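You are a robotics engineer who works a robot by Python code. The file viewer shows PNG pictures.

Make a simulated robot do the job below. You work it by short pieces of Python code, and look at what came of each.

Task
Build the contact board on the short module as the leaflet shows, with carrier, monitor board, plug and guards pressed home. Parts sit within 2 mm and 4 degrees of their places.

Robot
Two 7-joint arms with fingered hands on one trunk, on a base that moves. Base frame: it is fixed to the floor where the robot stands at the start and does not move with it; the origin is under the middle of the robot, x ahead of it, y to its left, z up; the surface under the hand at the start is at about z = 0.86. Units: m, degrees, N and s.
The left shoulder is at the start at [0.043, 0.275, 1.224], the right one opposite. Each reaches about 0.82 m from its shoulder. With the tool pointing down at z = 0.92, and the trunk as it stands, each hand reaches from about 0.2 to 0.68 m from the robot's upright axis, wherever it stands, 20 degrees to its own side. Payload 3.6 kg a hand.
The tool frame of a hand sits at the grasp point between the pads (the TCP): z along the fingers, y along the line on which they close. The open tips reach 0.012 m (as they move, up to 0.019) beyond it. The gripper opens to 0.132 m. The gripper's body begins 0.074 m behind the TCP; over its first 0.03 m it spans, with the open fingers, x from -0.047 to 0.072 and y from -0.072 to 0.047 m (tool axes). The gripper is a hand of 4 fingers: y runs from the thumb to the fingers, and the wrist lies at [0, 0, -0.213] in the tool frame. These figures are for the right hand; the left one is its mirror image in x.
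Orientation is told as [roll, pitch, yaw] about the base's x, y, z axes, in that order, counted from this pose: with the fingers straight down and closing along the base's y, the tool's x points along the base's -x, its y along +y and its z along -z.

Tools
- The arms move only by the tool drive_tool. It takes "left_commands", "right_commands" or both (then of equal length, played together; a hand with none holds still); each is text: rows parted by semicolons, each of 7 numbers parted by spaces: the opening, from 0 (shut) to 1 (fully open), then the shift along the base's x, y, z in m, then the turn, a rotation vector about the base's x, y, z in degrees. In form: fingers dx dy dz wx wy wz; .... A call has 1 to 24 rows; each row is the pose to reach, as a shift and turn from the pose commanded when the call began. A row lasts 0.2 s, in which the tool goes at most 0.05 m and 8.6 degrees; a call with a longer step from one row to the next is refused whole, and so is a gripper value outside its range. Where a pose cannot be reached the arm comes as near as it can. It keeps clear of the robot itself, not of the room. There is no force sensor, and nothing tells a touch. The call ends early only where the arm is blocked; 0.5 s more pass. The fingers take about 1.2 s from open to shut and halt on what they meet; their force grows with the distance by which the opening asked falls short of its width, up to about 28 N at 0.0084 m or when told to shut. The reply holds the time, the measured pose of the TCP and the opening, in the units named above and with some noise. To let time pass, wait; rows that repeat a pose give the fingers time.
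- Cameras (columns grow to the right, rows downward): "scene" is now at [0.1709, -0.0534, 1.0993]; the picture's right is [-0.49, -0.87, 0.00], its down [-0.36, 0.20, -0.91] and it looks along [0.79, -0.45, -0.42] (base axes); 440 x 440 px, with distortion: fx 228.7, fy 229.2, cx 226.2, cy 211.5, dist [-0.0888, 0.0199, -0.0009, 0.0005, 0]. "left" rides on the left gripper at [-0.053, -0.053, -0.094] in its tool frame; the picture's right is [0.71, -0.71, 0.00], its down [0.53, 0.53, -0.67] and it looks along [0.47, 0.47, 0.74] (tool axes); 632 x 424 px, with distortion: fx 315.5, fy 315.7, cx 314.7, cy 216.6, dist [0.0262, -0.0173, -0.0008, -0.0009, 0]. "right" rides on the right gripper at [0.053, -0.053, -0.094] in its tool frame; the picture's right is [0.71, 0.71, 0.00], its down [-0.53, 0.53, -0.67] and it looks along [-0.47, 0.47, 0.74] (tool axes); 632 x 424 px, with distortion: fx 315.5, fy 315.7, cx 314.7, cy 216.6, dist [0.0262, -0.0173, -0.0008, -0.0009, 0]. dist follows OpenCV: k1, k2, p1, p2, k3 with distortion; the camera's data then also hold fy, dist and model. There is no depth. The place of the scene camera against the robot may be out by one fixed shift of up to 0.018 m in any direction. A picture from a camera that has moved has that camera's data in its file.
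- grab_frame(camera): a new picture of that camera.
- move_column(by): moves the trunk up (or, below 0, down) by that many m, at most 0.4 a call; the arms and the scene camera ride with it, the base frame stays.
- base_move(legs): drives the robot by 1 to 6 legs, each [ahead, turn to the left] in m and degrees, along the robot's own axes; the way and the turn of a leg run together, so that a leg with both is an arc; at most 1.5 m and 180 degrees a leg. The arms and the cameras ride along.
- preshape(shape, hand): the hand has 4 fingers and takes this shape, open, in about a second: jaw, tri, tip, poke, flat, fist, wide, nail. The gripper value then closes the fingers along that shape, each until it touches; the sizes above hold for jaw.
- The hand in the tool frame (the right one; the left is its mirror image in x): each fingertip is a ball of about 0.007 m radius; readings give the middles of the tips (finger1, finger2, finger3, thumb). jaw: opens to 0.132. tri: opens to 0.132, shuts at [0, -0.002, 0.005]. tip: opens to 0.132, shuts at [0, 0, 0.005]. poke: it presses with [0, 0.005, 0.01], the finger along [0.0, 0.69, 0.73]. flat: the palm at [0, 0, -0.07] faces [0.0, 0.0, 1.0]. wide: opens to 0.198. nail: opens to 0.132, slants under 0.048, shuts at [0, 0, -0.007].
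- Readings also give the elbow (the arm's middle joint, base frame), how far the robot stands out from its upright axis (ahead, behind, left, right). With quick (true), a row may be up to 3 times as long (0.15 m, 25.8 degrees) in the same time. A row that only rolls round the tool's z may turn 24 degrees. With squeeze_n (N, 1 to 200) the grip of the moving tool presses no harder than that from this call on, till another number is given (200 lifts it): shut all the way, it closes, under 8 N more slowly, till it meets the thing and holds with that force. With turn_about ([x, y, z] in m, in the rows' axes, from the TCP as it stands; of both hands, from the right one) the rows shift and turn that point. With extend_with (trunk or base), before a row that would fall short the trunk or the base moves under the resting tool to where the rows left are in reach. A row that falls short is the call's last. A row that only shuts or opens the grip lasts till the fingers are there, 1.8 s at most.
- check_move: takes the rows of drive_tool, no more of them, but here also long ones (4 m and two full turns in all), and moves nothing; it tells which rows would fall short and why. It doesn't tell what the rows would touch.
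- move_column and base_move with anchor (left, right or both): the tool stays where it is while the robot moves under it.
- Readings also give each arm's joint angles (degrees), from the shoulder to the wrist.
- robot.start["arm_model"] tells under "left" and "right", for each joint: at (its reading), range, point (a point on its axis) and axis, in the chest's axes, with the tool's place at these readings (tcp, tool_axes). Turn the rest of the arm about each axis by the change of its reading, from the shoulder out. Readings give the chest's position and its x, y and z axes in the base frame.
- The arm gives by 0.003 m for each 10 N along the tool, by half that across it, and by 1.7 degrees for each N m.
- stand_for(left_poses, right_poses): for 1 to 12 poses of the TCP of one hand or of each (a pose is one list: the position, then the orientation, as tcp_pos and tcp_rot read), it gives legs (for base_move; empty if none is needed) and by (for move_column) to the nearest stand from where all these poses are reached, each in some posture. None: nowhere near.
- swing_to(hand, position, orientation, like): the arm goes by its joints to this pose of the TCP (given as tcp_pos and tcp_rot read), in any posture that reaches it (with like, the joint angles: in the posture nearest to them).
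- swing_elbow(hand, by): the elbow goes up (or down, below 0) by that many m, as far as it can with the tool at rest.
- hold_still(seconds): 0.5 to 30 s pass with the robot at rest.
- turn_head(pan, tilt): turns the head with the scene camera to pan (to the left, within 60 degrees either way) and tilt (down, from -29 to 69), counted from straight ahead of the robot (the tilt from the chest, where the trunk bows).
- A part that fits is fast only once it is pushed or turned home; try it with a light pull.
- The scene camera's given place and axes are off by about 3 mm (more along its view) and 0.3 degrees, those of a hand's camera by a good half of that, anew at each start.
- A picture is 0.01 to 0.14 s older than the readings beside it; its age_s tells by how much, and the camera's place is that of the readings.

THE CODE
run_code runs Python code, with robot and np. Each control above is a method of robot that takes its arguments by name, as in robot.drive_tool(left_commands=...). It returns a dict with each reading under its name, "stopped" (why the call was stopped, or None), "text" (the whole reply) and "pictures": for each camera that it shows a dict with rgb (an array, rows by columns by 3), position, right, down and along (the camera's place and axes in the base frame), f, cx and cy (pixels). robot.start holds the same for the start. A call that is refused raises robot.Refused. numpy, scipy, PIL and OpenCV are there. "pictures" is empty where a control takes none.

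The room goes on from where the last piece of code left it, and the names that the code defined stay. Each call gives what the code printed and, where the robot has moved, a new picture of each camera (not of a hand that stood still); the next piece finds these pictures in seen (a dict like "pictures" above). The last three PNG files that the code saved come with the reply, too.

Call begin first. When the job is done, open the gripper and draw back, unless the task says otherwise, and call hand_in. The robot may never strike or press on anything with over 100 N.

Request:
begin()

```text
The code runs in /workdir/runs/start0.
time: 0.0
left_tcp_pos: [0.4164, -0.038, 1.1683]
left_tcp_rot: [0.0, 0.2, 0.0]
left_grip_width: 0.1321
left_shape: jaw
left_fingertips: [[-0.0729, -0.0001, 0.005], [0.0009, 0.0725, 0.0049], [0.0727, -0.0001, 0.0051], [-0.0001, -0.0726, 0.0055]]
left_joint angles: [107.8, 19.9, -65.3, 74.4, -75.3, 101.6, -10.3]
left_elbow: [0.3389, 0.2295, 1.3207]
right_tcp_pos: [0.322, -0.3803, 1.1368]
right_tcp_rot: [0.0, -0.2, 0.0]
right_grip_width: 0.1319
right_shape: jaw
right_fingertips: [[0.072, -0.0002, 0.005], [-0.0001, 0.0716, 0.005], [-0.0716, -0.0001, 0.0052], [0.0001, -0.0727, 0.0051]]
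right_joint angles: [52.6, 92.2, -23.2, 124.3, -68.4, 106.5, 141.4]
right_elbow: [0.1273, -0.5753, 1.2605]
trunk travel left (down, up): [-0.475, 0.201]
robot x, y, heading: [-0.0025, 0.0003, -0.3]
stands out: [0.498, 0.251, 0.343, 0.642]
chest position: [0.0047, -0.0003, 1.1983]
chest axes: [[0.9999, 0.0, -0.0156], [0.0, 1.0, 0.0001], [0.0156, -0.0001, 0.9999]]
head pan, tilt: [-29.4, 24.6]
at 0 s; pictures: scene, right, left
```

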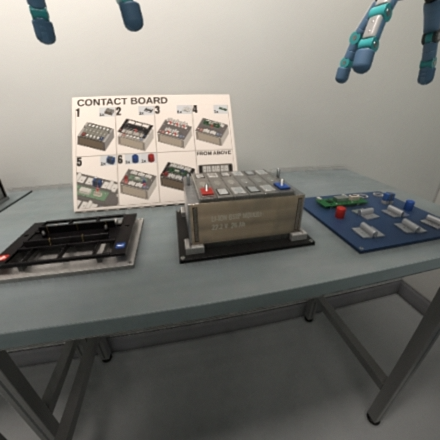

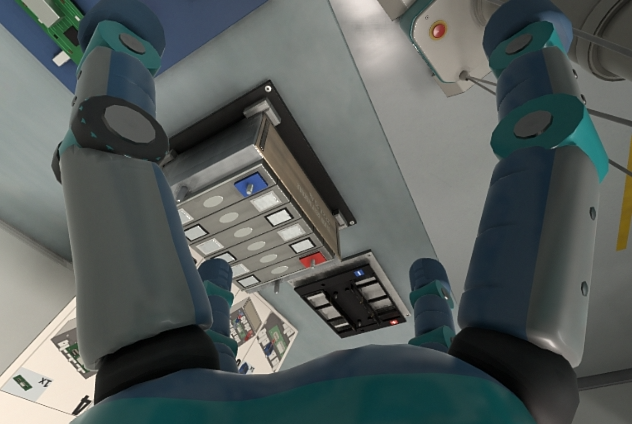

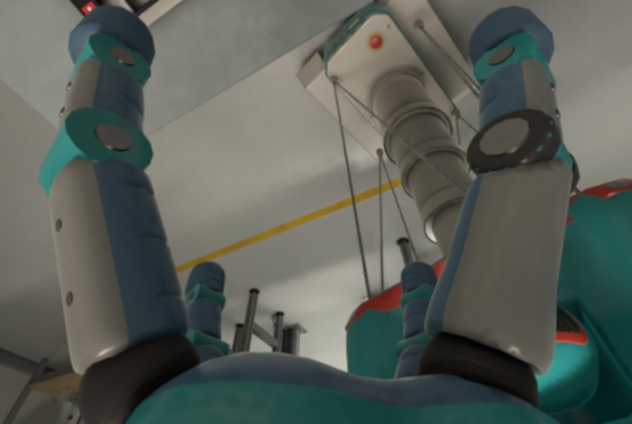

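```python
import cv2, json
from PIL import Image
s=robot.start
print(s.keys())
print(s['text'])
for k,p in s['pictures'].items():
    print(k,{kk:v for kk,v in p.items() if kk!='rgb'})
print(s['arm_model'])
im=Image.fromarray(s['pictures']['scene']['rgb'])
im.crop((60,80,260,230)).resize((1200,900),Image.LANCZOS).save('a.png')
print([m for m in dir(robot) if not m.startswith('_')])
```

```text
dict_keys(['stopped', 'text', 'time', 'left_tcp_pos', 'left_tcp_rot', 'left_grip_width', 'left_shape', 'left_fingertips', 'left_joint angles', 'left_elbow', 'right_tcp_pos', 'right_tcp_rot', 'right_grip_width', 'right_shape', 'right_fingertips', 'right_joint angles', 'right_elbow', 'trunk travel left (down, up)', 'robot x, y, heading', 'stands out', 'chest position', 'chest axes', 'head pan, tilt', 'pictures', 'arm_model'])
time: 0.0
left_tcp_pos: [0.4164, -0.038, 1.1683]
left_tcp_rot: [0.0, 0.2, 0.0]
left_grip_width: 0.1321
left_shape: jaw
left_fingertips: [[-0.0729, -0.0001, 0.005], [0.0009, 0.0725, 0.0049], [0.0727, -0.0001, 0.0051], [-0.0001, -0.0726, 0.0055]]
left_joint angles: [107.8, 19.9, -65.3, 74.4, -75.3, 101.6, -10.3]
left_elbow: [0.3389, 0.2295, 1.3207]
right_tcp_pos: [0.322, -0.3803, 1.1368]
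right_tcp_rot: [0.0, -0.2, 0.0]
right_grip_width: 0.1319
right_shape: jaw
right_fingertips: [[0.072, -0.0002, 0.005], [-0.0001, 0.0716, 0.005], [-0.0716, -0.0001, 0.0052], [0.0001, -0.0727, 0.0051]]
right_joint angles: [52.6, 92.2, -23.2, 124.3, -68.4, 106.5, 141.4]
right_elbow: [0.1273, -0.5753, 1.2605]
trunk travel left (down, up): [-0.475, 0.201]
robot x, y, heading: [-0.0025, 0.0003, -0.3]
stands out: [0.498, 0.251, 0.343, 0.642]
chest position: [0.0047, -0.0003, 1.1983]
chest axes: [[0.9999, 0.0, -0.0156], [0.0, 1.0, 0.0001], [0.0156, -0.0001, 0.9999]]
head pan, tilt: [-29.4, 24.6]
scene {'position': array([ 0.1709, -0.0534,  1.0993]), 'right': array([-4.915e-01, -8.709e-01,  3.000e-04]), 'down': array([-0.3635,  0.2048, -0.9088]), 'along': array([ 0.7914, -0.4468, -0.4172]), 'f': 228.7, 'cx': 226.2, 'cy': 211.5, 'fy': 229.2, 'dist': array([-0.0888,  0.0199, -0.0009,  0.0005,  0.    ]), 'model': 'radial', 'age_s': 0.033}
right {'position': array([ 0.2684, -0.4325,  1.2314]), 'right': array([-7.053e-01,  7.089e-01, -2.000e-04]), 'down': array([0.528 , 0.5256, 0.6671]), 'along': array([ 0.4729,  0.4704, -0.745 ]), 'f': 315.5, 'cx': 314.7, 'cy': 216.6, 'fy': 315.7, 'dist': array([ 0.0262, -0.0173, -0.0008, -0.0009,  0.    ]), 'model': 'radial', 'age_s': 0.035}
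left {'position': array([ 0.4704, -0.0934,  1.2629]), 'right': array([-7.068e-01, -7.074e-01, -5.000e-04]), 'down': array([-0.5252,  0.5243,  0.6702]), 'along': array([-0.474 ,  0.4739, -0.7421]), 'f': 315.5, 'cx': 314.7, 'cy': 216.6, 'fy': 315.7, 'dist': array([ 0.0262, -0.0173, -0.0008, -0.0009,  0.    ]), 'model': 'radial', 'age_s': 0.033}
{'left': {'at': [107.83, 19.94, -65.3, 74.38, -75.34, 101.58, -10.28], 'range': [[-66.0, 170.0], [-23.0, 147.0], [-147.0, 147.0], [2.0, 144.0], [-164.0, 164.0], [-115.0, 115.0], [-172.0, 172.0]], 'point': [[0.019, 0.2147, 0.0015], [0.0381, 0.2749, 0.0266], [0.1271, 0.2707, 0.0553], [0.3322, 0.2322, 0.126], [0.3755, 0.1499, 0.1524], [0.4093, -0.0389, 0.1921], [0.4101, -0.0389, 0.1371]], 'axis': [[0.0002, -0.9554, -0.2955], [-0.3069, -0.2813, 0.9092], [-0.9506, 0.0446, -0.3071], [0.298, -0.1451, -0.9435], [-0.1726, 0.9639, -0.2027], [0.9837, 0.1793, 0.0148], [-0.0149, -0.0006, 0.9999]], 'slides': [False, False, False, False, False, False, False], 'tcp': [0.4125, -0.0388, -0.0208], 'tool_axes': [[-0.9999, -0.0008, -0.0149], [-0.0008, 1.0, 0.0006], [0.0149, 0.0006, -0.9999]]}, 'right': {'at': [52.62, 92.18, -23.2, 124.28, -68.36, 106.51, 141.36], 'range': [[-66.0, 170.0], [-23.0, 147.0], [-147.0, 147.0], [2.0, 144.0], [-164.0, 164.0], [-115.0, 115.0], [-172.0, 172.0]], 'point': [[0.019, -0.2145, 0.0015], [0.035, -0.2802, 0.0091], [0.0542, -0.3709, 0.0217], [0.1243, -0.5754, 0.0644], [0.1982, -0.5258, 0.102], [0.3146, -0.3792, 0.1595], [0.3155, -0.3792, 0.1045]], 'axis': [[-0.0002, -0.9553, 0.2956], [-0.6065, -0.2349, -0.7596], [0.2057, -0.9692, 0.1354], [-0.4669, 0.0244, 0.884], [0.5947, 0.7484, 0.2935], [-0.7805, 0.625, -0.0122], [0.0157, 0.0, -0.9999]], 'slides': [False, False, False, False, False, False, False], 'tcp': [0.318, -0.3792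, -0.0534], 'tool_axes': [[-0.9999, 0.0008, -0.0157], [0.0008, 1.0, 0.0], [0.0157, 0.0, -0.9999]]}}
['Refused', 'start']
at 0 s; pictures: a.png
```

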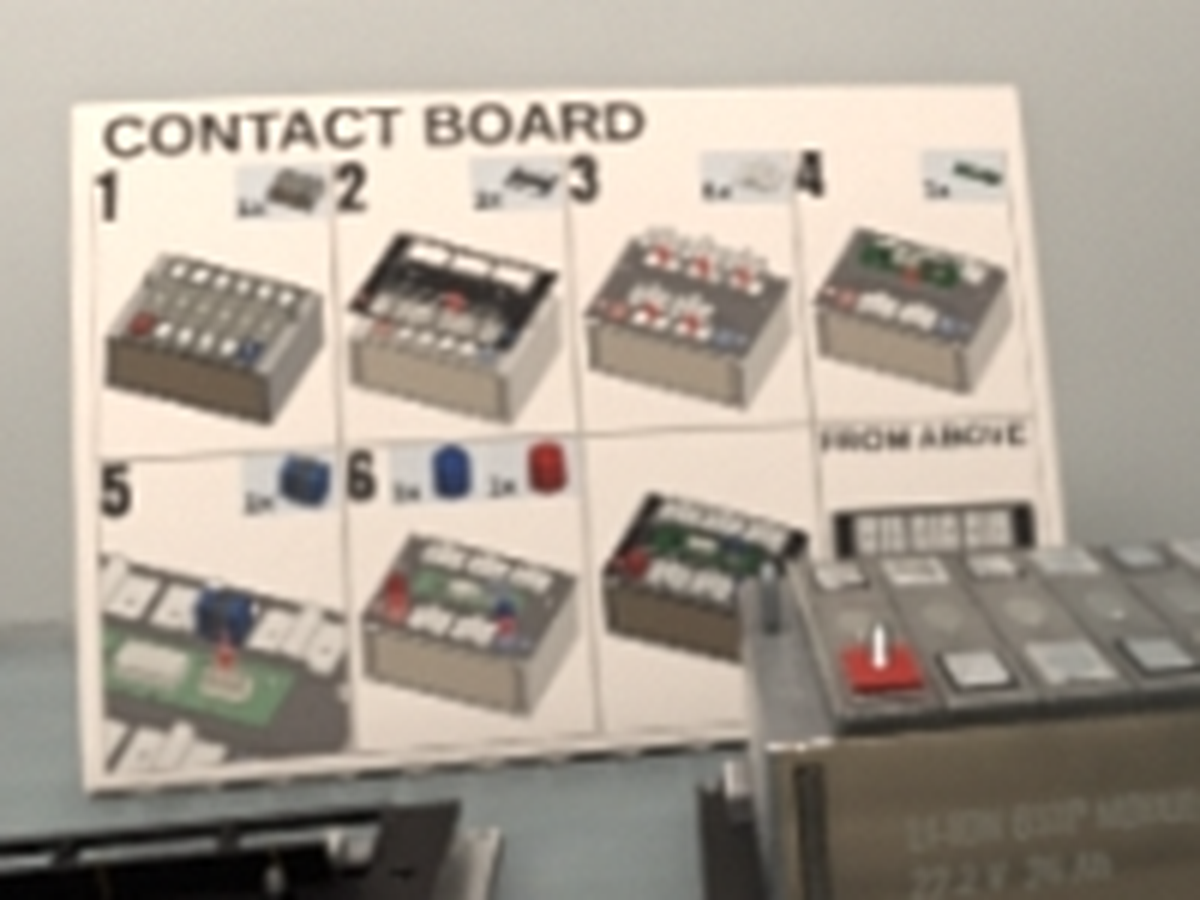

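```python
import os, pickle
from scipy.spatial.transform import Rotation as Rot
np.set_printoptions(precision=4,suppress=True,linewidth=160)
def Kof(p): return np.array([[p['f'],0,p['cx']],[0,p['fy'],p['cy']],[0,0,1.]])
def Rof(p):
    M=np.array([p['right'],p['down'],p['along']],float).T
    U,S,Vt=np.linalg.svd(M); return U@Vt
def ray(p,uv):
    uv=np.array(uv,float).reshape(-1,1,2)
    n=cv2.undistortPointsIter(uv,Kof(p),np.array(p['dist']),None,None,(cv2.TERM_CRITERIA_COUNT|cv2.TERM_CRITERIA_EPS,50,1e-9)).reshape(-1,2)
    d=np.c_[n,np.ones(len(n))]@Rof(p).T
    return d/np.linalg.norm(d,axis=1,keepdims=True)
def onz(p,uv,z):
    d=ray(p,uv); o=np.array(p['position'])
    t=(z-o[2])/d[:,2]
    return o+d*t[:,None]
def proj(p,X):
    X=np.array(X,float).reshape(-1,3)
    c=(X-np.array(p['position']))@Rof(p)
    uv,_=cv2.projectPoints(c.reshape(-1,1,3),np.zeros(3),np.zeros(3),Kof(p),np.array(p['dist']))
    return uv.reshape(-1,2)
def tri(obs):
    A=np.zeros((3,3));b=np.zeros(3)
    for p,uv in obs:
        d=ray(p,uv)[0];o=np.array(p['position'])
        M=np.eye(3)-np.outer(d,d);A+=M;b+=M@o
    X=np.linalg.solve(A,b)
    return X,[float(np.linalg.norm(proj(p,X)[0]-uv)) for p,uv in obs]
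P0=robot.start['pictures']
sc=P0['scene']
for n,uv in dict(edge1=(0,350),edge2=(439,272),edge3=(220,310),fixFL=(180,262),fixFR=(315,244),carFL=(0,281),carFR=(135,265),trayFL=(360,252),trayBL=(304,202),leafL=(75,212),back=(350,166),backR=(439,209),b2=(30,187)).items():
    print(n,onz(sc,uv,0.86))
print(tri([(sc,(207,190)),(P0['right'],(312,260))]))
print(tri([(sc,(283,186)),(P0['right'],(251,185))]))
print(tri([(sc,(180,261)),(P0['right'],(356,223))]))
print(tri([(sc,(315,243)),(P0['right'],(270,81))]))
```

```text
edge1 [[0.4242 0.0965 0.86  ]]
edge2 [[ 0.2398 -0.4996  0.86  ]]
edge3 [[ 0.3606 -0.1512  0.86  ]]
fixFL [[ 0.4842 -0.1399  0.86  ]]
fixFR [[ 0.409  -0.3854  0.86  ]]
carFL [[0.5706 0.1332 0.86  ]]
carFR [[ 0.5124 -0.0699  0.86  ]]
trayFL [[ 0.3465 -0.4372  0.86  ]]
trayBL [[ 0.5734 -0.5296  0.86  ]]
leafL [[0.814  0.0336 0.86  ]]
back [[ 0.7821 -1.0584  0.86  ]]
backR [[ 0.3502 -0.8279  0.86  ]]
b2 [[1.1459 0.1951 0.86  ]]
(array([ 0.5002, -0.2073,  0.9664]), [4.292204646220577, 5.545713119647348])
(array([ 0.4589, -0.3388,  0.9658]), [3.2809569423608127, 5.645201200167441])
(array([ 0.47  , -0.1398,  0.8657]), [3.7660632512848977, 3.8623235369970796])
(array([ 0.3972, -0.3781,  0.8668]), [3.4659377864011742, 5.857140259789824])
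at 0 s; pictures: none, as the robot has not moved
```

```python
LOG={}
def save(p,name,scale=1,crop=None):
    im=Image.fromarray(p['rgb'])
    if crop: im=im.crop(crop)
    if scale!=1: im=im.resize((int(im.width*scale),int(im.height*scale)),Image.LANCZOS)
    im.save(name)
def grab(cam,key=None):
    r=robot.grab_frame(camera=cam)
    p=r['pictures'][cam]; p['r']={k:v for k,v in r.items() if k!='pictures'}
    if key: LOG[key]=p
    return p
r=robot.turn_head(pan=15,tilt=20); print(r['text'])
p=grab('scene','s1'); save(p,'a.png',2)
r=robot.turn_head(pan=-58,tilt=25)
p=grab('scene','s2'); save(p,'b.png',2)
r=robot.turn_head(pan=-20,tilt=25)
print(p['r']['text'])
```

```text
time: 1.5
left_tcp_pos: [0.4161, -0.0382, 1.1678]
left_tcp_rot: [0.0, 0.2, 0.0]
left_grip_width: 0.1321
left_shape: jaw
left_fingertips: [[-0.0729, -0.0001, 0.005], [0.0009, 0.0725, 0.0049], [0.0727, -0.0001, 0.0051], [-0.0001, -0.0726, 0.0055]]
left_joint angles: [107.8, 19.9, -65.3, 74.4, -75.3, 101.6, -10.2]
left_elbow: [0.3357, 0.2337, 1.3191]
right_tcp_pos: [0.3221, -0.38, 1.1363]
right_tcp_rot: [0.0, -0.1, 0.0]
right_grip_width: 0.1319
right_shape: jaw
right_fingertips: [[0.072, -0.0002, 0.005], [-0.0001, 0.0716, 0.005], [-0.0716, -0.0001, 0.0052], [0.0001, -0.0727, 0.0051]]
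right_joint angles: [52.6, 92.1, -23.3, 124.3, -68.4, 106.5, 141.4]
right_elbow: [0.1281, -0.5755, 1.2572]
trunk travel left (down, up): [-0.475, 0.201]
robot x, y, heading: [-0.0025, 0.0003, -0.3]
stands out: [0.497, 0.251, 0.343, 0.642]
chest position: [0.0047, -0.0003, 1.1983]
chest axes: [[0.9999, 0.0, -0.0156], [0.0, 1.0, 0.0001], [0.0156, -0.0001, 0.9999]]
head pan, tilt: [14.9, 20.1]
taken
at 5 s; pictures: scene, a.png, b.png
```

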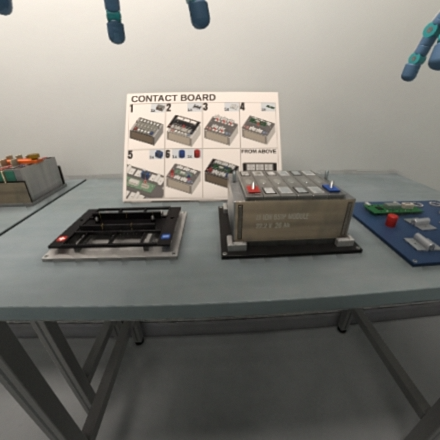

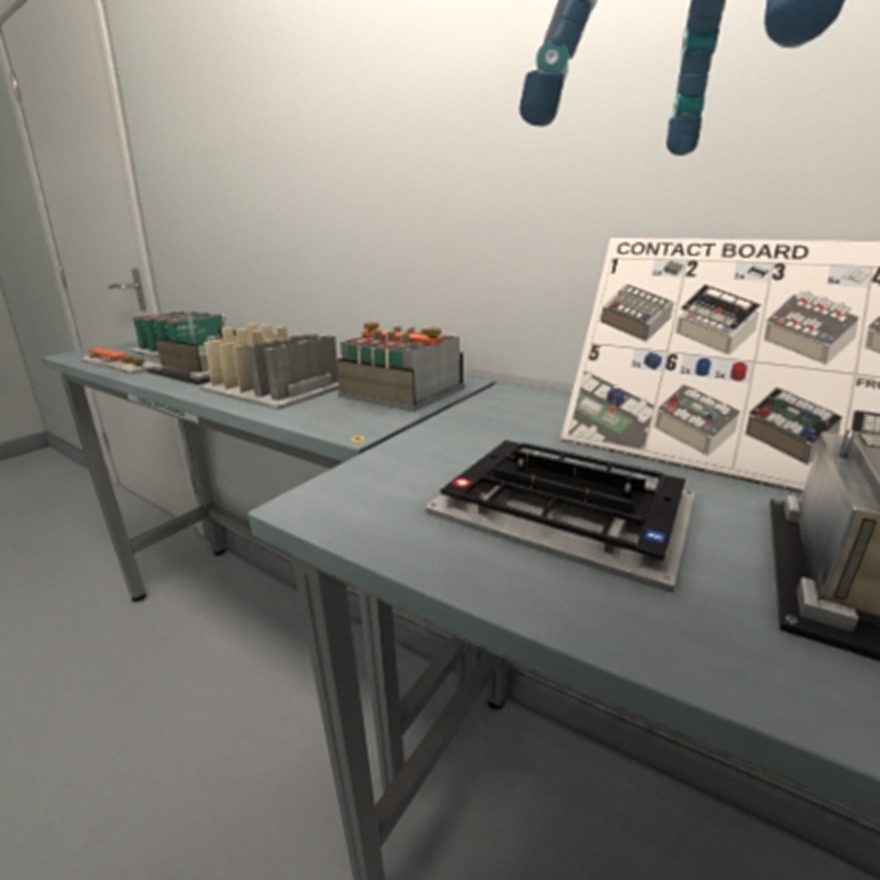

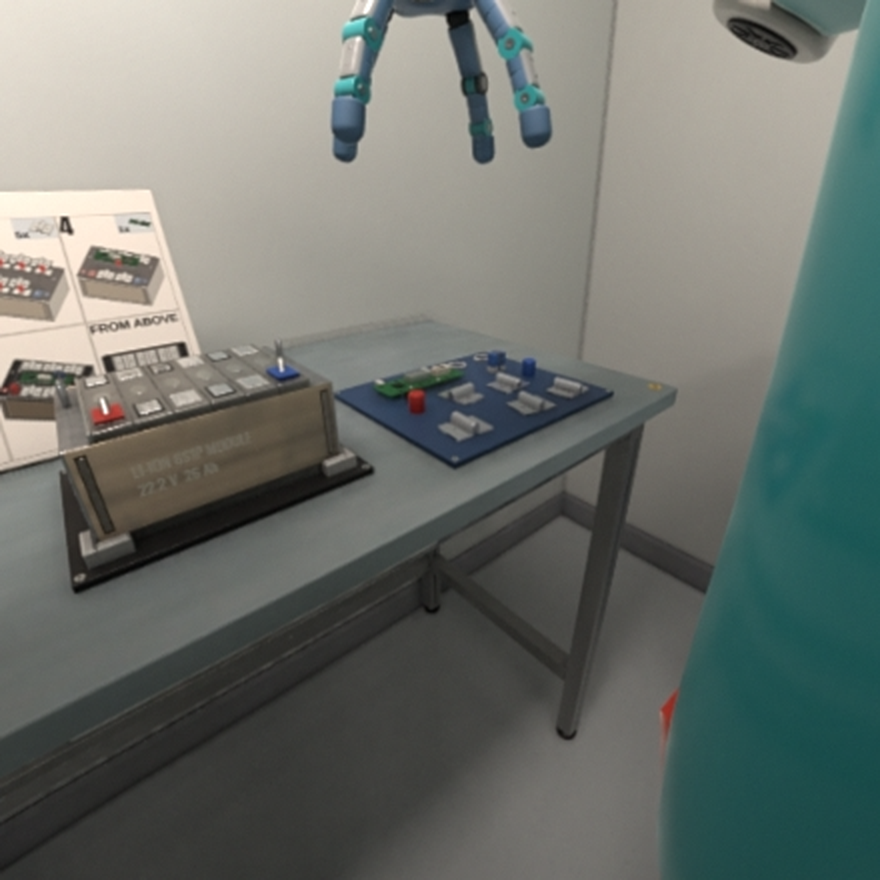

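```python
R0=np.diag([-1.,1,-1])
def rpy2R(a): return Rot.from_euler('xyz',a,degrees=True).as_matrix()@R0
def R2rpy(R): return Rot.from_matrix(R@R0.T).as_euler('xyz',degrees=True)
def Rz(a): return Rot.from_euler('z',a,degrees=True).as_matrix()
def Rv(v): return Rot.from_rotvec(np.radians(v)).as_matrix()
ST={}
CMD={}
GRIP={'left':1.0,'right':1.0}
def upd(r):
    for k,v in r.items():
        if k not in('pictures',): ST[k]=v
    return r
def meas(h): return np.array(ST[h+'_tcp_pos'],float),rpy2R(ST[h+'_tcp_rot'])
def sync(h=None):
    for hh in ([h] if h else ['left','right']): CMD[hh]=meas(hh)
def brief(h):
    print(h,'t',ST['time'],'pos',ST[h+'_tcp_pos'],'rot',ST[h+'_tcp_rot'],'w',ST[h+'_grip_width'],'J',ST[h+'_joint angles'],'stop',ST.get('stopped'))
def rows_for(h,way,step=0.03,rstep=6.0,start=None):
    # way: list of (pos,R,grip) ; returns list of absolute (pos,R,grip)
    p,R=start if start else CMD[h]; g=GRIP[h]; out=[]
    for (p1,R1,g1) in way:
        p1=p if p1 is None else np.array(p1,float); R1=R if R1 is None else R1; g1=g if g1 is None else g1
        rv=Rot.from_matrix(R1@R.T).as_rotvec()
        n=max(1,int(np.ceil(np.linalg.norm(p1-p)/step-1e-6)),int(np.ceil(np.degrees(np.linalg.norm(rv))/rstep-1e-6)))
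        for i in range(1,n+1):
            out.append((p+(p1-p)*i/n,Rot.from_rotvec(rv*i/n).as_matrix()@R,g1))
        p,R,g=p1,R1,g1
    return out
def fmt(h,rows):
    p,R=CMD[h]
    return '; '.join('%.4f %.5f %.5f %.5f %.3f %.3f %.3f'%(g,*(q-p),*np.degrees(Rot.from_matrix(Q@R.T).as_rotvec())) for q,Q,g in rows)
def play(h,rows,quiet=False,**kw):
    for i in range(0,len(rows),24):
        ch=rows[i:i+24]
        r=robot.drive_tool(**{h+'_commands':fmt(h,ch)},**kw); upd(r)
        GRIP[h]=ch[-1][2]
        if r['stopped'] or 'short' in r['text'] or 'blocked' in r['text']:
            print('!!',r['stopped'],r['text']); sync(h); return False
        CMD[h]=(ch[-1][0],ch[-1][1])
    if not quiet: brief(h)
    return True
def go(h,pos=None,R=None,g=None,step=0.03,rstep=6.0,quiet=False,**kw):
    return play(h,rows_for(h,[(pos,R,g)],step,rstep),quiet,**kw)
def chk(h,way):
    rows=rows_for(h,way,10,170)
    r=robot.check_move(**{h+'_commands':fmt(h,rows)}); print(r['text']); return r
upd(robot.hold_still(seconds=0.5)); sync()
CAMT={}
for h in ['left','right']:
    p=P0[h]; t=np.array(robot.start[h+'_tcp_pos']); R=rpy2R(robot.start[h+'_tcp_rot'])
    CAMT[h]=(R.T@(p['position']-t),R.T@Rof(p)); print(h,CAMT[h])
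def campose(h,C,T,downhint=(0,0,1)):
    C=np.array(C,float);a=np.array(T,float)-C;a/=np.linalg.norm(a)
    d=np.array(downhint,float);d-=a*(d@a);d/=np.linalg.norm(d)
    Rc=np.array([np.cross(d,a),d,a]).T
    R=Rc@CAMT[h][1].T
    return C-R@CAMT[h][0],R
th=np.radians(-17.2); N=np.array([np.cos(th),np.sin(th),0]);U=np.array([-np.sin(th),np.cos(th),0]);Z=np.array([0,0,1.])
def W(n,u,z): return N*n+U*u+Z*z
def TB(X): X=np.array(X); return np.stack([X@N,X@U,X@Z],-1)
pos,R=campose('right',W(0.56,-0.05,1.17),W(0.82,0.03,0.98))
print(pos,R2rpy(R)); chk('right',[(pos,R,None)])
print(LOG['s1']['r'])
print(TB(onz(LOG['s1'],[(563/2,440/2),(250/2,517/2),(492/2,382/2)],0.86)))
```

```text
left (array([-0.0537, -0.0554, -0.0948]), array([[ 0.7068,  0.5276,  0.4713],
       [-0.7074,  0.5243,  0.4739],
       [ 0.0029, -0.6684,  0.7438]]))
right (array([ 0.0533, -0.0522, -0.0948]), array([[ 0.7053, -0.5303, -0.4704],
       [ 0.7089,  0.5256,  0.4704],
       [-0.0023, -0.6652,  0.7467]]))
[ 0.6146 -0.2143  1.095 ] [  9.4263  -9.524  -45.7565]
every row is in reach
right fingertips at the last pose, as now bent (base frame): [[0.565, -0.163, 1.081], [0.664, -0.163, 1.104], [0.664, -0.265, 1.105], [0.565, -0.265, 1.081]]
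{'stopped': None, 'text': 'taken', 'taken': ''}
[[0.7645 0.2683 0.86  ]
 [0.3929 0.4681 0.86  ]
 [0.9951 0.5029 0.86  ]]
at 5 s; pictures: scene
```

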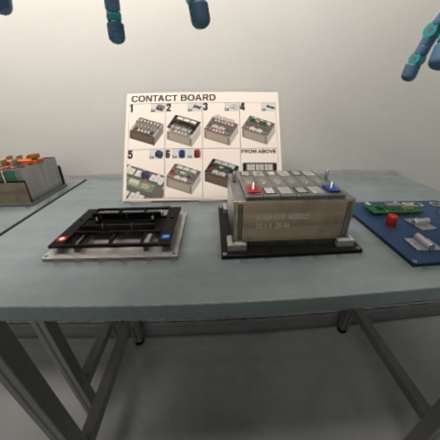

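```python
go('left',[0.42,0.25,1.17],rpy2R([0,0,20]),step=0.04)
go('right',pos,R,step=0.04)
p=grab('right','L0')
def rot180(p,name,scale=2,crop=None):
    im=Image.fromarray(p['rgb'])
    if crop: im=im.crop(crop)
    im=im.rotate(180).resize((int(im.width*scale),int(im.height*scale)),Image.LANCZOS); im.save(name)
rot180(p,'a.png')
```

```text
left t 8.0 pos [0.42, 0.2482, 1.1708] rot [0.1, -0.4, 19.8] w 0.1321 J [95.7, 67.7, -64.9, 105.5, -69.7, 101.9, -8.5] stop None
right t 10.5 pos [0.6139, -0.2107, 1.0966] rot [9.2, -9.3, -45.8] w 0.1319 J [79.0, 34.9, -39.8, 66.4, -117.6, 104.5, 172.6] stop None
at 11 s; pictures: scene, right, left, a.png
```

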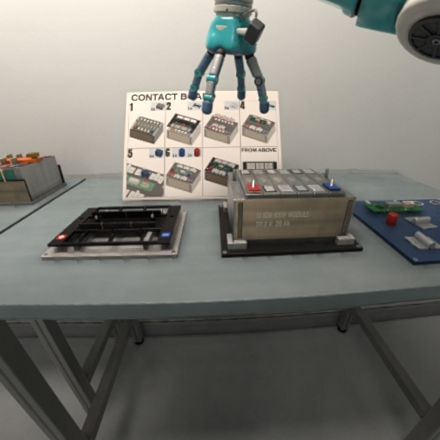

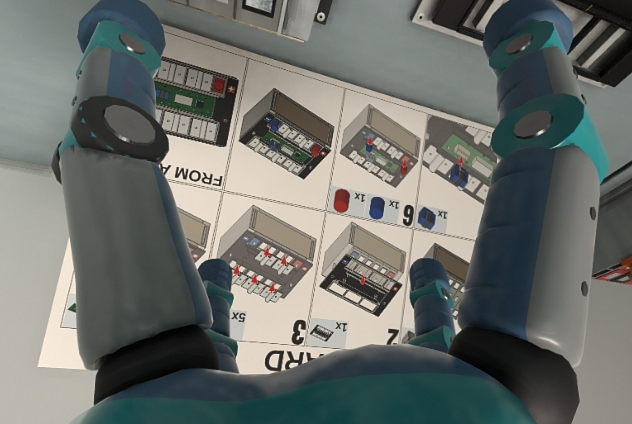

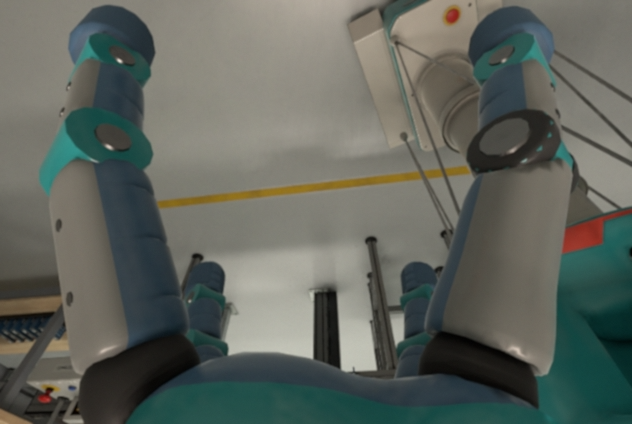

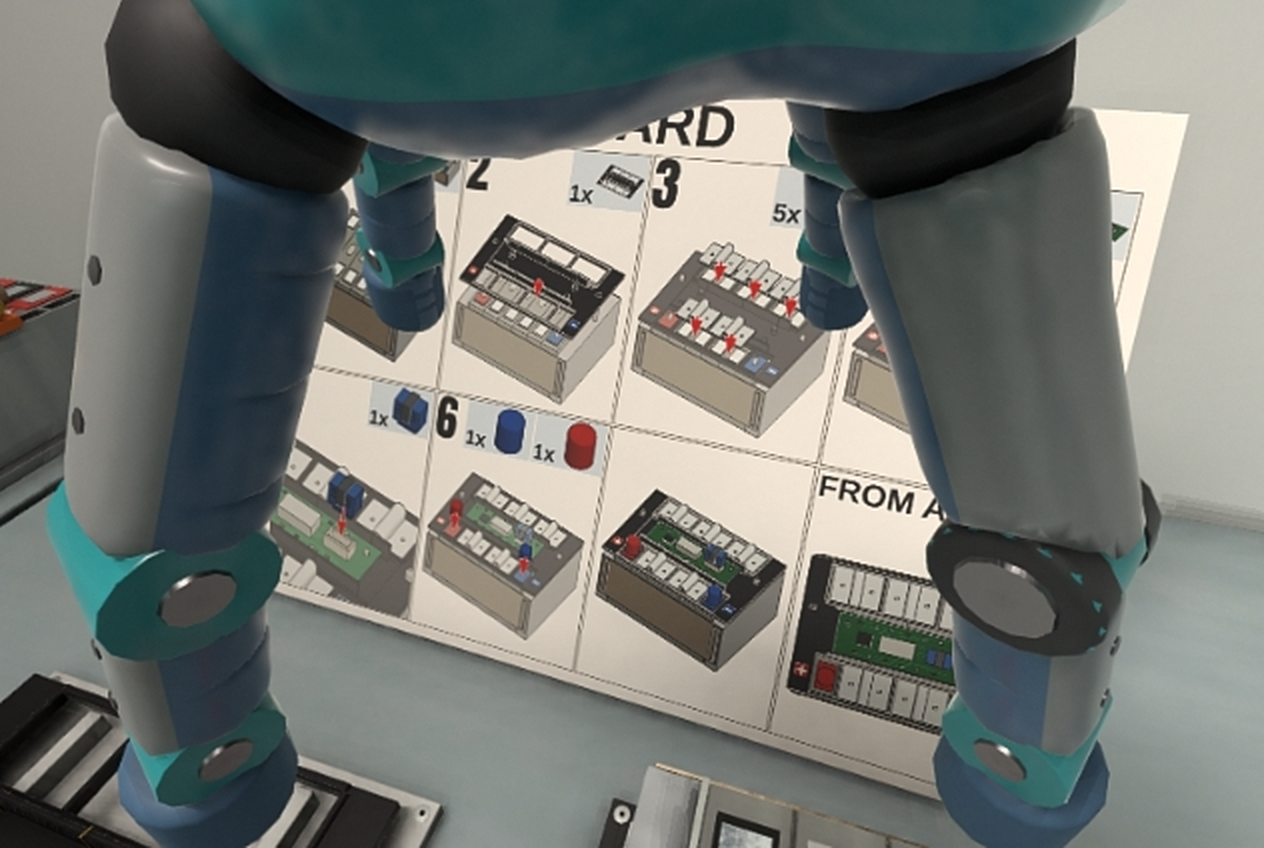

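```python
sync('right')
go('right',[0.42,-0.25,1.16],rpy2R([0,0,20]),step=0.04,rstep=8)
r=upd(robot.base_move(legs=[[0,-17.0],[0.06,0]])); print(r['text']); sync()
upd(robot.turn_head(pan=0,tilt=25))
```

```text
right t 13.6 pos [0.42, -0.2546, 1.1626] rot [0.3, -0.1, 19.9] w 0.1319 J [87.2, 66.1, -54.9, 106.1, -73.4, 106.4, 132.8] stop None
time: 16.1
left_tcp_pos: [0.5325, 0.1087, 1.1715]
left_tcp_rot: [-0.1, -0.3, 3.5]
left_grip_width: 0.1321
left_shape: jaw
left_fingertips: [[-0.0729, -0.0001, 0.005], [0.0009, 0.0725, 0.0049], [0.0727, -0.0001, 0.0051], [-0.0001, -0.0726, 0.0055]]
left_joint angles: [95.5, 67.8, -64.8, 105.4, -69.6, 101.8, -8.2]
left_elbow: [0.4471, 0.3762, 1.3187]
right_tcp_pos: [0.3867, -0.3727, 1.1641]
right_tcp_rot: [0.2, -0.3, 3.2]
right_grip_width: 0.132
right_shape: jaw
right_fingertips: [[0.072, -0.0002, 0.005], [-0.0001, 0.0716, 0.005], [-0.0716, -0.0001, 0.0052], [0.0001, -0.0727, 0.0051]]
right_joint angles: [87.3, 66.0, -54.9, 106.1, -73.4, 106.4, 132.8]
right_elbow: [0.1745, -0.5513, 1.2872]
trunk travel left (down, up): [-0.477, 0.199]
robot x, y, heading: [0.0602, -0.0056, -16.6]
stands out: [0.516, 0.261, 0.544, 0.553]
chest position: [0.0636, -0.0095, 1.2]
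chest axes: [[0.9572, -0.2889, -0.0142], [0.2889, 0.9573, 0.0002], [0.0135, -0.0043, 0.9999]]
head pan, tilt: [-20.0, 25.0]
at 17 s; pictures: scene, right, left
```

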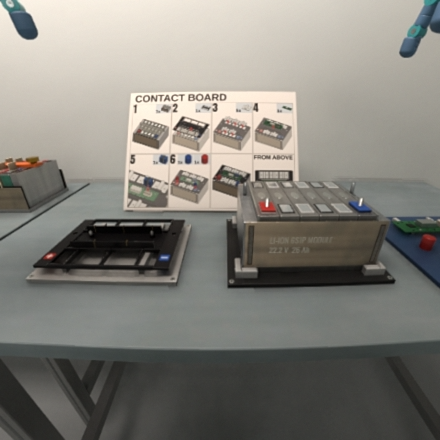

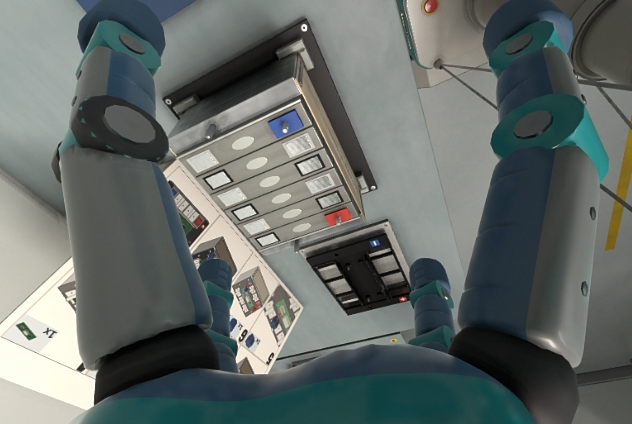

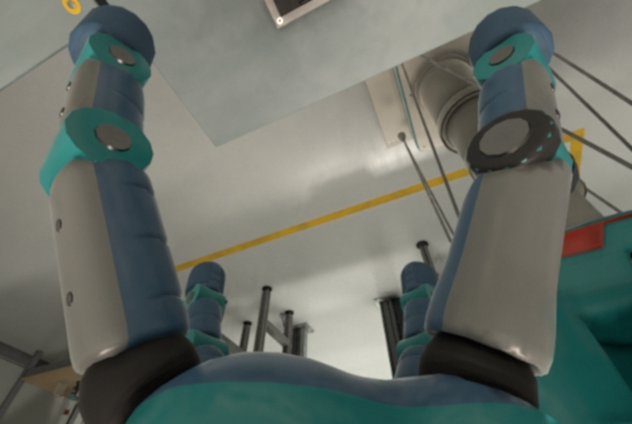

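```python
LOG['s3']=seen['scene'];LOG['r3']=seen['right']
TR,e=tri([(LOG['s3'],(295.5,93)),(LOG['L0'],(38,367)),(sc,(229.5,94))]);print(TB(TR),e)
TL,e=tri([(LOG['s3'],(131,93)),(sc,(72,97)),(LOG['s1'],(305.5,119)),(LOG['r3'],(274,378))]);print(TB(TL),e)
BL,e=tri([(LOG['s3'],(124,211)),(sc,(74,212)),(LOG['r3'],(304,307))]);print(TB(BL),e)
print(TB(LOG['L0']['position']))
```

```text
[ 0.8257 -0.1497  1.133 ] [1.841268294705405, 7.15431292480881, 0.39170009176828685]
[0.7228 0.1919 1.1078] [10.930803347066698, 11.494406511197898, 15.358870309680094, 49.45908243453527]
[0.7336 0.2575 0.8699] [1.1817964977584268, 1.927565673309263, 3.335309048031743]
[ 0.5571 -0.0476  1.1723]
at 17 s; pictures: none, as the robot has not moved
```

```python
from scipy.optimize import least_squares
AM=robot.start['arm_model']
def fk(h,q,chest=None,allpts=False):
    m=AM[h]; R=np.eye(3); t=np.zeros(3); pts=[]
    for i in range(7):
        a=np.array(m['axis'][i]);a=a/np.linalg.norm(a);p=np.array(m['point'][i])
        pts.append(R@p+t)
        Ri=Rot.from_rotvec(a*np.radians(q[i]-m['at'][i])).as_matrix()
        t=R@(p-Ri@p)+t; R=R@Ri
    pos=R@np.array(m['tcp'])+t; Rt=R@np.array(m['tool_axes']).T
    cp,cR=chest if chest else (np.array(ST['chest position']),np.array(ST['chest axes']).T)
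    if allpts: return cp+cR@pos,cR@Rt,np.array([cp+cR@x for x in pts])
    return cp+cR@pos,cR@Rt
for h in ['left','right']:
    for T in (0,1):
        cR=np.array(ST['chest axes']); cR=cR.T if T else cR
        a,b=fk(h,ST[h+'_joint angles'],(np.array(ST['chest position']),cR)); print(h,T,a,R2rpy(b),meas(h)[0])
def ik(h,pos,R,q0,chest=None):
    rg=np.array(AM[h]['range'],float); q0=np.clip(np.array(q0,float),rg[:,0]+1,rg[:,1]-1)
    def f(q):
        a,b=fk(h,q,chest); return np.r_[(a-pos)*1000,np.degrees(Rot.from_matrix(b@R.T).as_rotvec())*3,(q-q0)*0.01]
    s=least_squares(f,q0,bounds=(rg[:,0],rg[:,1])); return s.x.round(1),round(float(np.linalg.norm(s.fun[:6])),2)
def leaf(u,z): return W(0.738+(z-0.865)*0.33,u,z)
LN=W(-0.95,0,0.313)
def tips(pos,R): return np.array([pos+R@np.array(t) for t in [[.073,0,.005],[0,.073,.005],[-.073,0,.005],[0,-.073,.005]]])
VP=[]
for u,z,el,d in [(-0.095,0.925,48,0.235),(0.005,0.925,48,0.235),(0.105,0.925,48,0.235),(0.19,0.925,48,0.235),(0.105,1.04,30,0.205),(0.005,1.04,30,0.205),(-0.095,1.04,30,0.205)]:
    T=leaf(u,z); C=T+d*W(-np.cos(np.radians(el)),0,np.sin(np.radians(el)))
    pos,R=campose('right',C,T); VP.append((pos,R))
    print(TB(pos),R2rpy(R),'clear',((tips(pos,R)-T)@LN).min().round(3),tips(pos,R)[:,2].min().round(3),ik('right',pos,R,[80,40,-45,80,-100,100,-150]),ik('right',pos,R,[80,40,-45,80,-100,100,150]))
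```

```text
left 0 [0.3889 0.3504 1.184 ] [-0.8085 -1.7025 37.3192] [0.5341 0.1075 1.1711]
left 1 [0.5333 0.1089 1.1727] [ 0.0249 -0.185   3.4545] [0.5341 0.1075 1.1711]
right 0 [ 0.5362 -0.1294  1.1775] [-0.6572 -1.7145 36.8364] [ 0.3888 -0.3724  1.1617]
right 1 [ 0.3882 -0.3715  1.164 ] [ 0.1634 -0.19    2.9718] [ 0.3888 -0.3724  1.1617]
[ 0.6756 -0.0958  1.0052] [  0.1204  -0.3053 -62.0576] clear 0.053 1.0 (array([  90.7,   26.5,  -79.2,   55.6,  -89.9,   82.1, -172. ]), 30.22) (array([  87.1,   13.3,  -54.4,   29.7, -108.9,   94.7,  166.1]), 0.01)
[0.6756 0.0042 1.0052] [  0.1204  -0.3053 -62.0576] clear 0.053 1.0 (array([  94.3,   11.3,  -78.5,   40.5,  -89.9,   80.7, -172. ]), 34.54) (array([ 97.5,  -1.2, -83.2,  11.1, -79.3,  83.7, 165.9]), 17.49)
[0.6756 0.1042 1.0052] [  0.1204  -0.3053 -62.0576] clear 0.053 1.0 (array([  97.8,   -2.6,  -78.1,   26.3,  -89.7,   74.9, -172. ]), 54.17) (array([ 102.7,   -9.1, -112.8,   10.9,  -47.9,   72.5,  172. ]), 48.4)
[0.6756 0.1892 1.0052] [  0.1204  -0.3053 -62.0576] clear 0.053 1.0 (array([  99.9,  -11.8,  -77.7,   18. ,  -89.3,   67.2, -172. ]), 82.07) (array([ 106.8,  -16.4, -147. ,   10.5,   -9.4,   62.4,  172. ]), 80.81)
[0.7188 0.1042 1.0759] [ 13.0441 -12.9509 -63.5647] clear 0.04 1.055 (array([ 105. ,   -2.2,  -86.2,   24.6,  -89.9,   67.3, -172. ]), 42.89) (array([ 110.3,   -9.7, -139.6,   10.8,  -27.3,   63.7,  172. ]), 38.54)
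[0.7188 0.0042 1.0759] [ 13.0441 -12.9509 -63.5647] clear 0.04 1.055 (array([ 102.6,   12.9,  -86.5,   40.4,  -90. ,   72. , -172. ]), 21.87) (array([102.5,  -0.4, -74.7,  11.2, -94.4,  77.3, 167.4]), 6.27)
[ 0.7188 -0.0958  1.0759] [ 13.0441 -12.9509 -63.5647] clear 0.04 1.055 (array([ 100.2,   29.3,  -88. ,   57. ,  -90. ,   71.5, -172. ]), 17.36) (array([  86.1,   18.2,  -44.9,   45.2, -124.8,   91.7,  172. ]), 0.0)
at 17 s; pictures: none, as the robot has not moved
```

```python
def grabavg(cam,n=4,key=None):
    ps=[grab(cam) for i in range(n)]
    p=dict(ps[-1]); p['rgb']=np.clip(np.mean([q['rgb'].astype(float) for q in ps],0)+0.5,0,255).astype(np.uint8)
    p['position']=np.mean([q['position'] for q in ps],0)
    for k in('right','down','along'): p[k]=np.mean([q[k] for q in ps],0)
    p['sd']=np.std([q['position'] for q in ps],0)
    p['cmd']=CMD.get(cam)
    if key: LOG[key]=p
    return p
def rectleaf(p,u0,u1,z0,z1,name,res=0.00016):
    us=np.arange(u0,u1,-res); zs=np.arange(z1,z0,-res*0.95)
    uu,zz=np.meshgrid(us,zs)
    X=(0.738+(zz-0.865)*0.33)[...,None]*N+uu[...,None]*U+zz[...,None]*Z
    uv=fproj(p,X.reshape(-1,3)).reshape(*uu.shape,2).astype(np.float32)
    Image.fromarray(cv2.remap(p['rgb'],uv[...,0],uv[...,1],cv2.INTER_LANCZOS4)).save(name)
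def fproj(p,X):
    c=(np.array(X,float).reshape(-1,3)-np.array(p['position']))@Rof(p)
    x=c[:,0]/c[:,2];y=c[:,1]/c[:,2];k1,k2,p1,p2,k3=p['dist'];r2=np.minimum(x*x+y*y,3)
    f=1+k1*r2+k2*r2*r2
    return np.c_[(x*f+2*p1*x*y+p2*(r2+2*x*x))*p['f']+p['cx'],(y*f+p1*(r2+2*y*y)+2*p2*x*y)*p['fy']+p['cy']]
T=leaf(-0.085,1.04); C=T+0.205*W(-np.cos(np.radians(32)),-0.2,np.sin(np.radians(32)))
pos,R=campose('right',C,T); print(((tips(pos,R)-T)@LN).min(),ik('right',pos,R,[80,40,-45,80,-100,100,150]))
go('right',pos,R,step=0.04,rstep=7)
p=grabavg('right',4,'L1'); rectleaf(p,0.04,-0.16,0.97,1.11,'a.png')
T=leaf(-0.075,0.945); C=T+0.225*W(-np.cos(np.radians(45)),-0.15,np.sin(np.radians(45)))
pos,R=campose('right',C,T); print(TB(tips(pos,R)),((tips(pos,R)-T)@LN).min(),ik('right',pos,R,[80,40,-45,80,-100,100,150]))
go('right',pos,R,step=0.02,rstep=7)
p=grabavg('right',4,'L2'); rectleaf(p,0.06,-0.16,0.86,1.0,'b.png'); print(p['sd'])
```

```text
0.030839577300091035 (array([  88.1,   22.7,  -52.6,   45.3, -112.1,   87.9,  158.8]), 0.0)
right t 20.0 pos [0.6575, -0.3104, 1.077] rot [12.0, -11.8, -50.2] w 0.132 J [93.2, 25.1, -68.4, 44.0, -97.2, 81.4, 159.8] stop None
[[ 0.6238 -0.053   1.006 ]
 [ 0.7245 -0.0314  1.0131]
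 [ 0.7461 -0.1323  1.0133]
 [ 0.6454 -0.154   1.0062]] 0.038749657204290286 (array([  86.9,   15. ,  -54.7,   33.6, -109.2,   92.6,  156.2]), 0.01)
right t 21.4 pos [0.6303, -0.2909, 1.0131] rot [2.8, -2.9, -50.2] w 0.132 J [90.8, 16.7, -70.0, 32.8, -93.9, 87.6, 156.8] stop None
[0. 0. 0.]
at 21 s; pictures: scene, right, a.png, b.png
```

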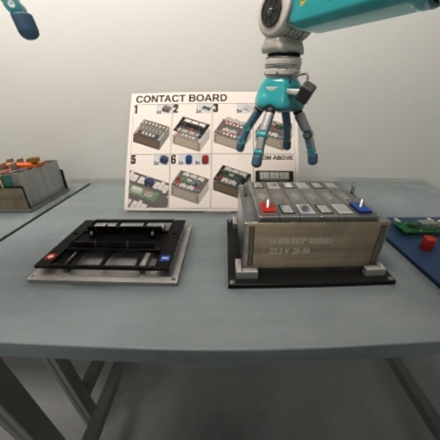

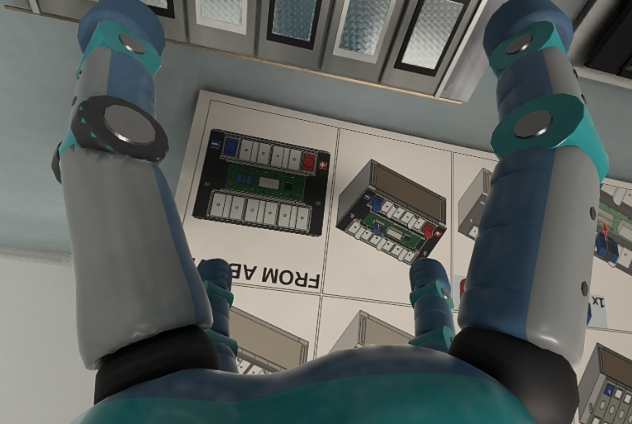

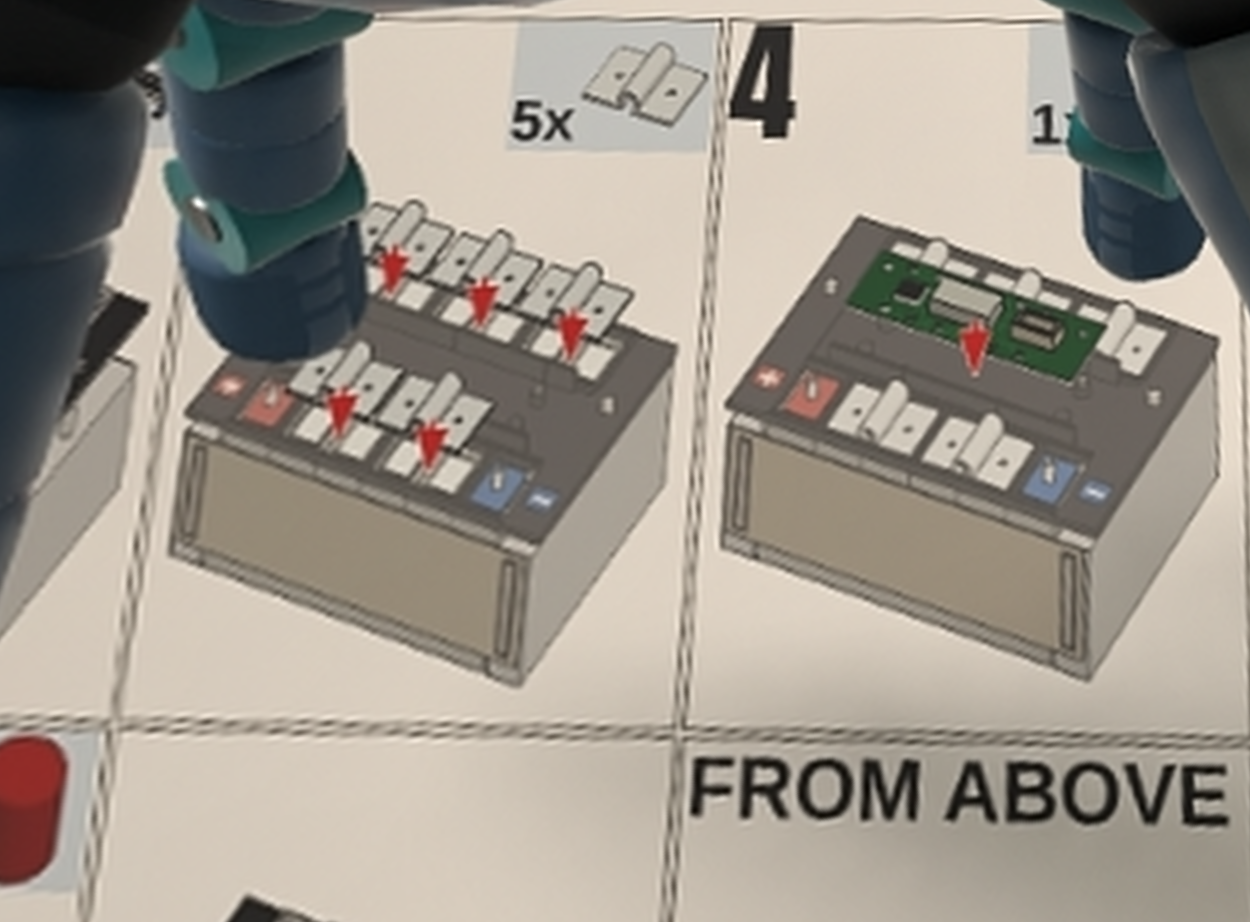

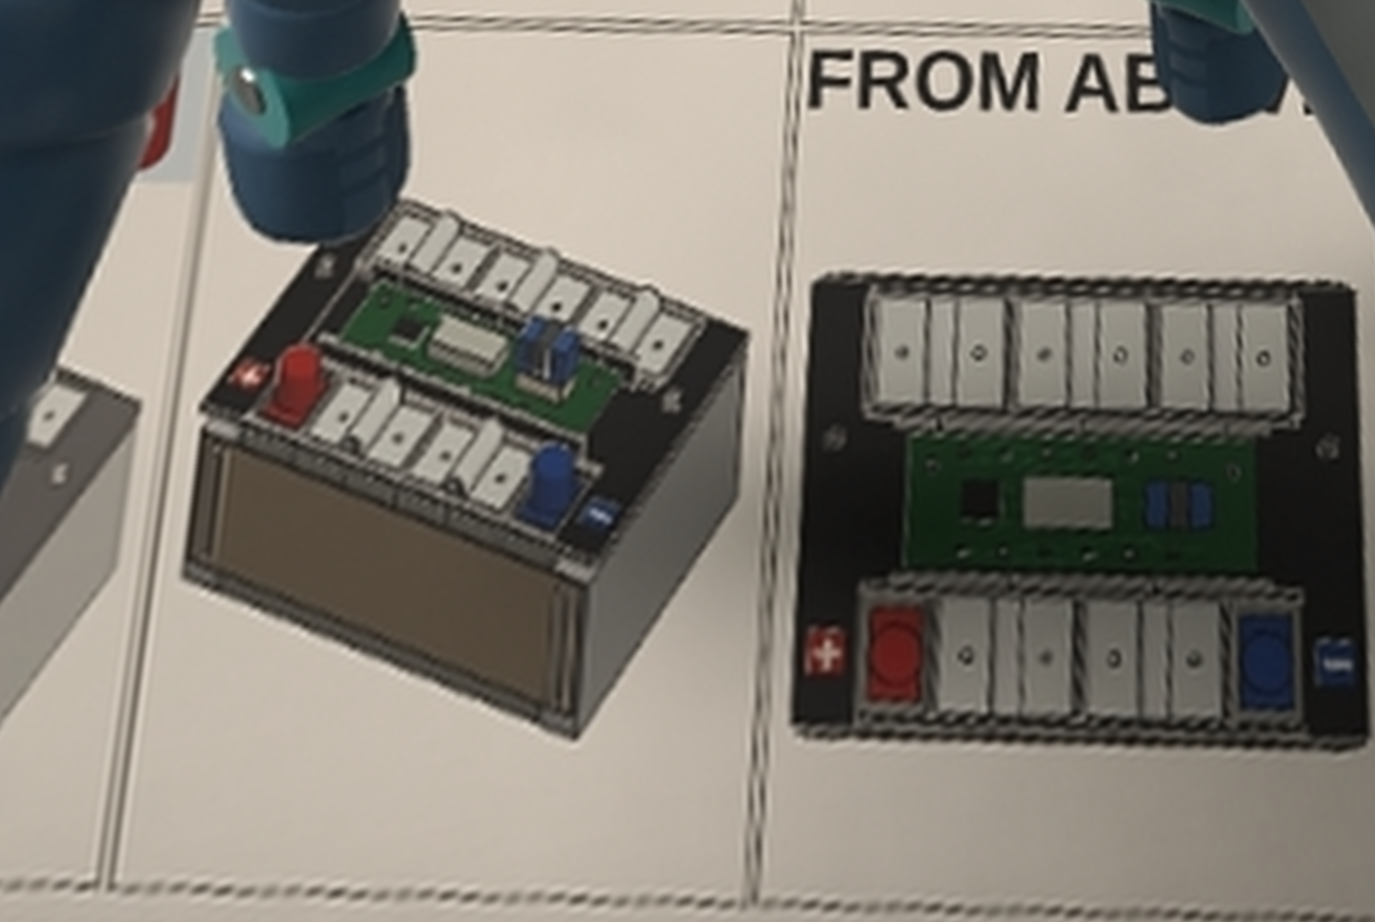

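```python
a=grab('right');b=grab('right');print('frame diff',np.abs(a['rgb'].astype(int)-b['rgb']).mean(),a['age_s'],b['age_s'])
TH=-17.2
def Rt(yaw): return rpy2R([0,0,TH+yaw])   # tool vertical, yaw against the table
def lookdir(yaw): return Rz(TH+yaw+45)@np.array([1.,0,0])
MC=W(0.565,-0.125,0.966)
def view(key,target,yaw,h=0.07,back=0.02,n=3,h_='right'):
    pos=target+Z*h-lookdir(yaw)*back
    ok=go(h_,pos,Rt(yaw),step=0.035,rstep=8,quiet=True)
    upd(robot.hold_still(seconds=0.5)); brief(h_); print('   err',(meas(h_)[0]-pos)*1000)
    return grabavg(h_,n,key)
go('right',CMD['right'][0]+Z*0.04-N*0.05,quiet=True)
p=view('M0',MC,0,0.08); save(p,'a.png',2)
p=view('M90',MC,90,0.08); save(p,'b.png',2)
p=view('M180',MC,180,0.08); save(p,'c.png',2)
```

```text
frame diff 6.141263135896824 0.024 0.024
right t 25.2 pos [0.4867, -0.2944, 1.0451] rot [-0.4, 0.0, -17.4] w 0.132 J [79.3, 41.1, -58.6, 89.5, -93.5, 101.2, 153.6] stop None
   err [ 1.6229  1.4126 -0.9   ]
right t 29.2 pos [0.5153, -0.3035, 1.0425] rot [0.1, 0.1, 72.7] w 0.132 J [81.8, 39.0, -61.5, 80.8, -93.1, 99.0, 57.7] stop None
   err [ 3.2035  0.6765 -3.5   ]
right t 32.5 pos [0.5226, -0.2771, 1.0428] rot [-0.1, -0.2, 162.4] w 0.132 J [84.4, 35.6, -63.8, 78.1, -92.0, 97.7, -30.6] stop None
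   err [ 2.1396  0.0571 -3.2   ]
at 32 s; pictures: scene, right, a.png, b.png, c.png
```

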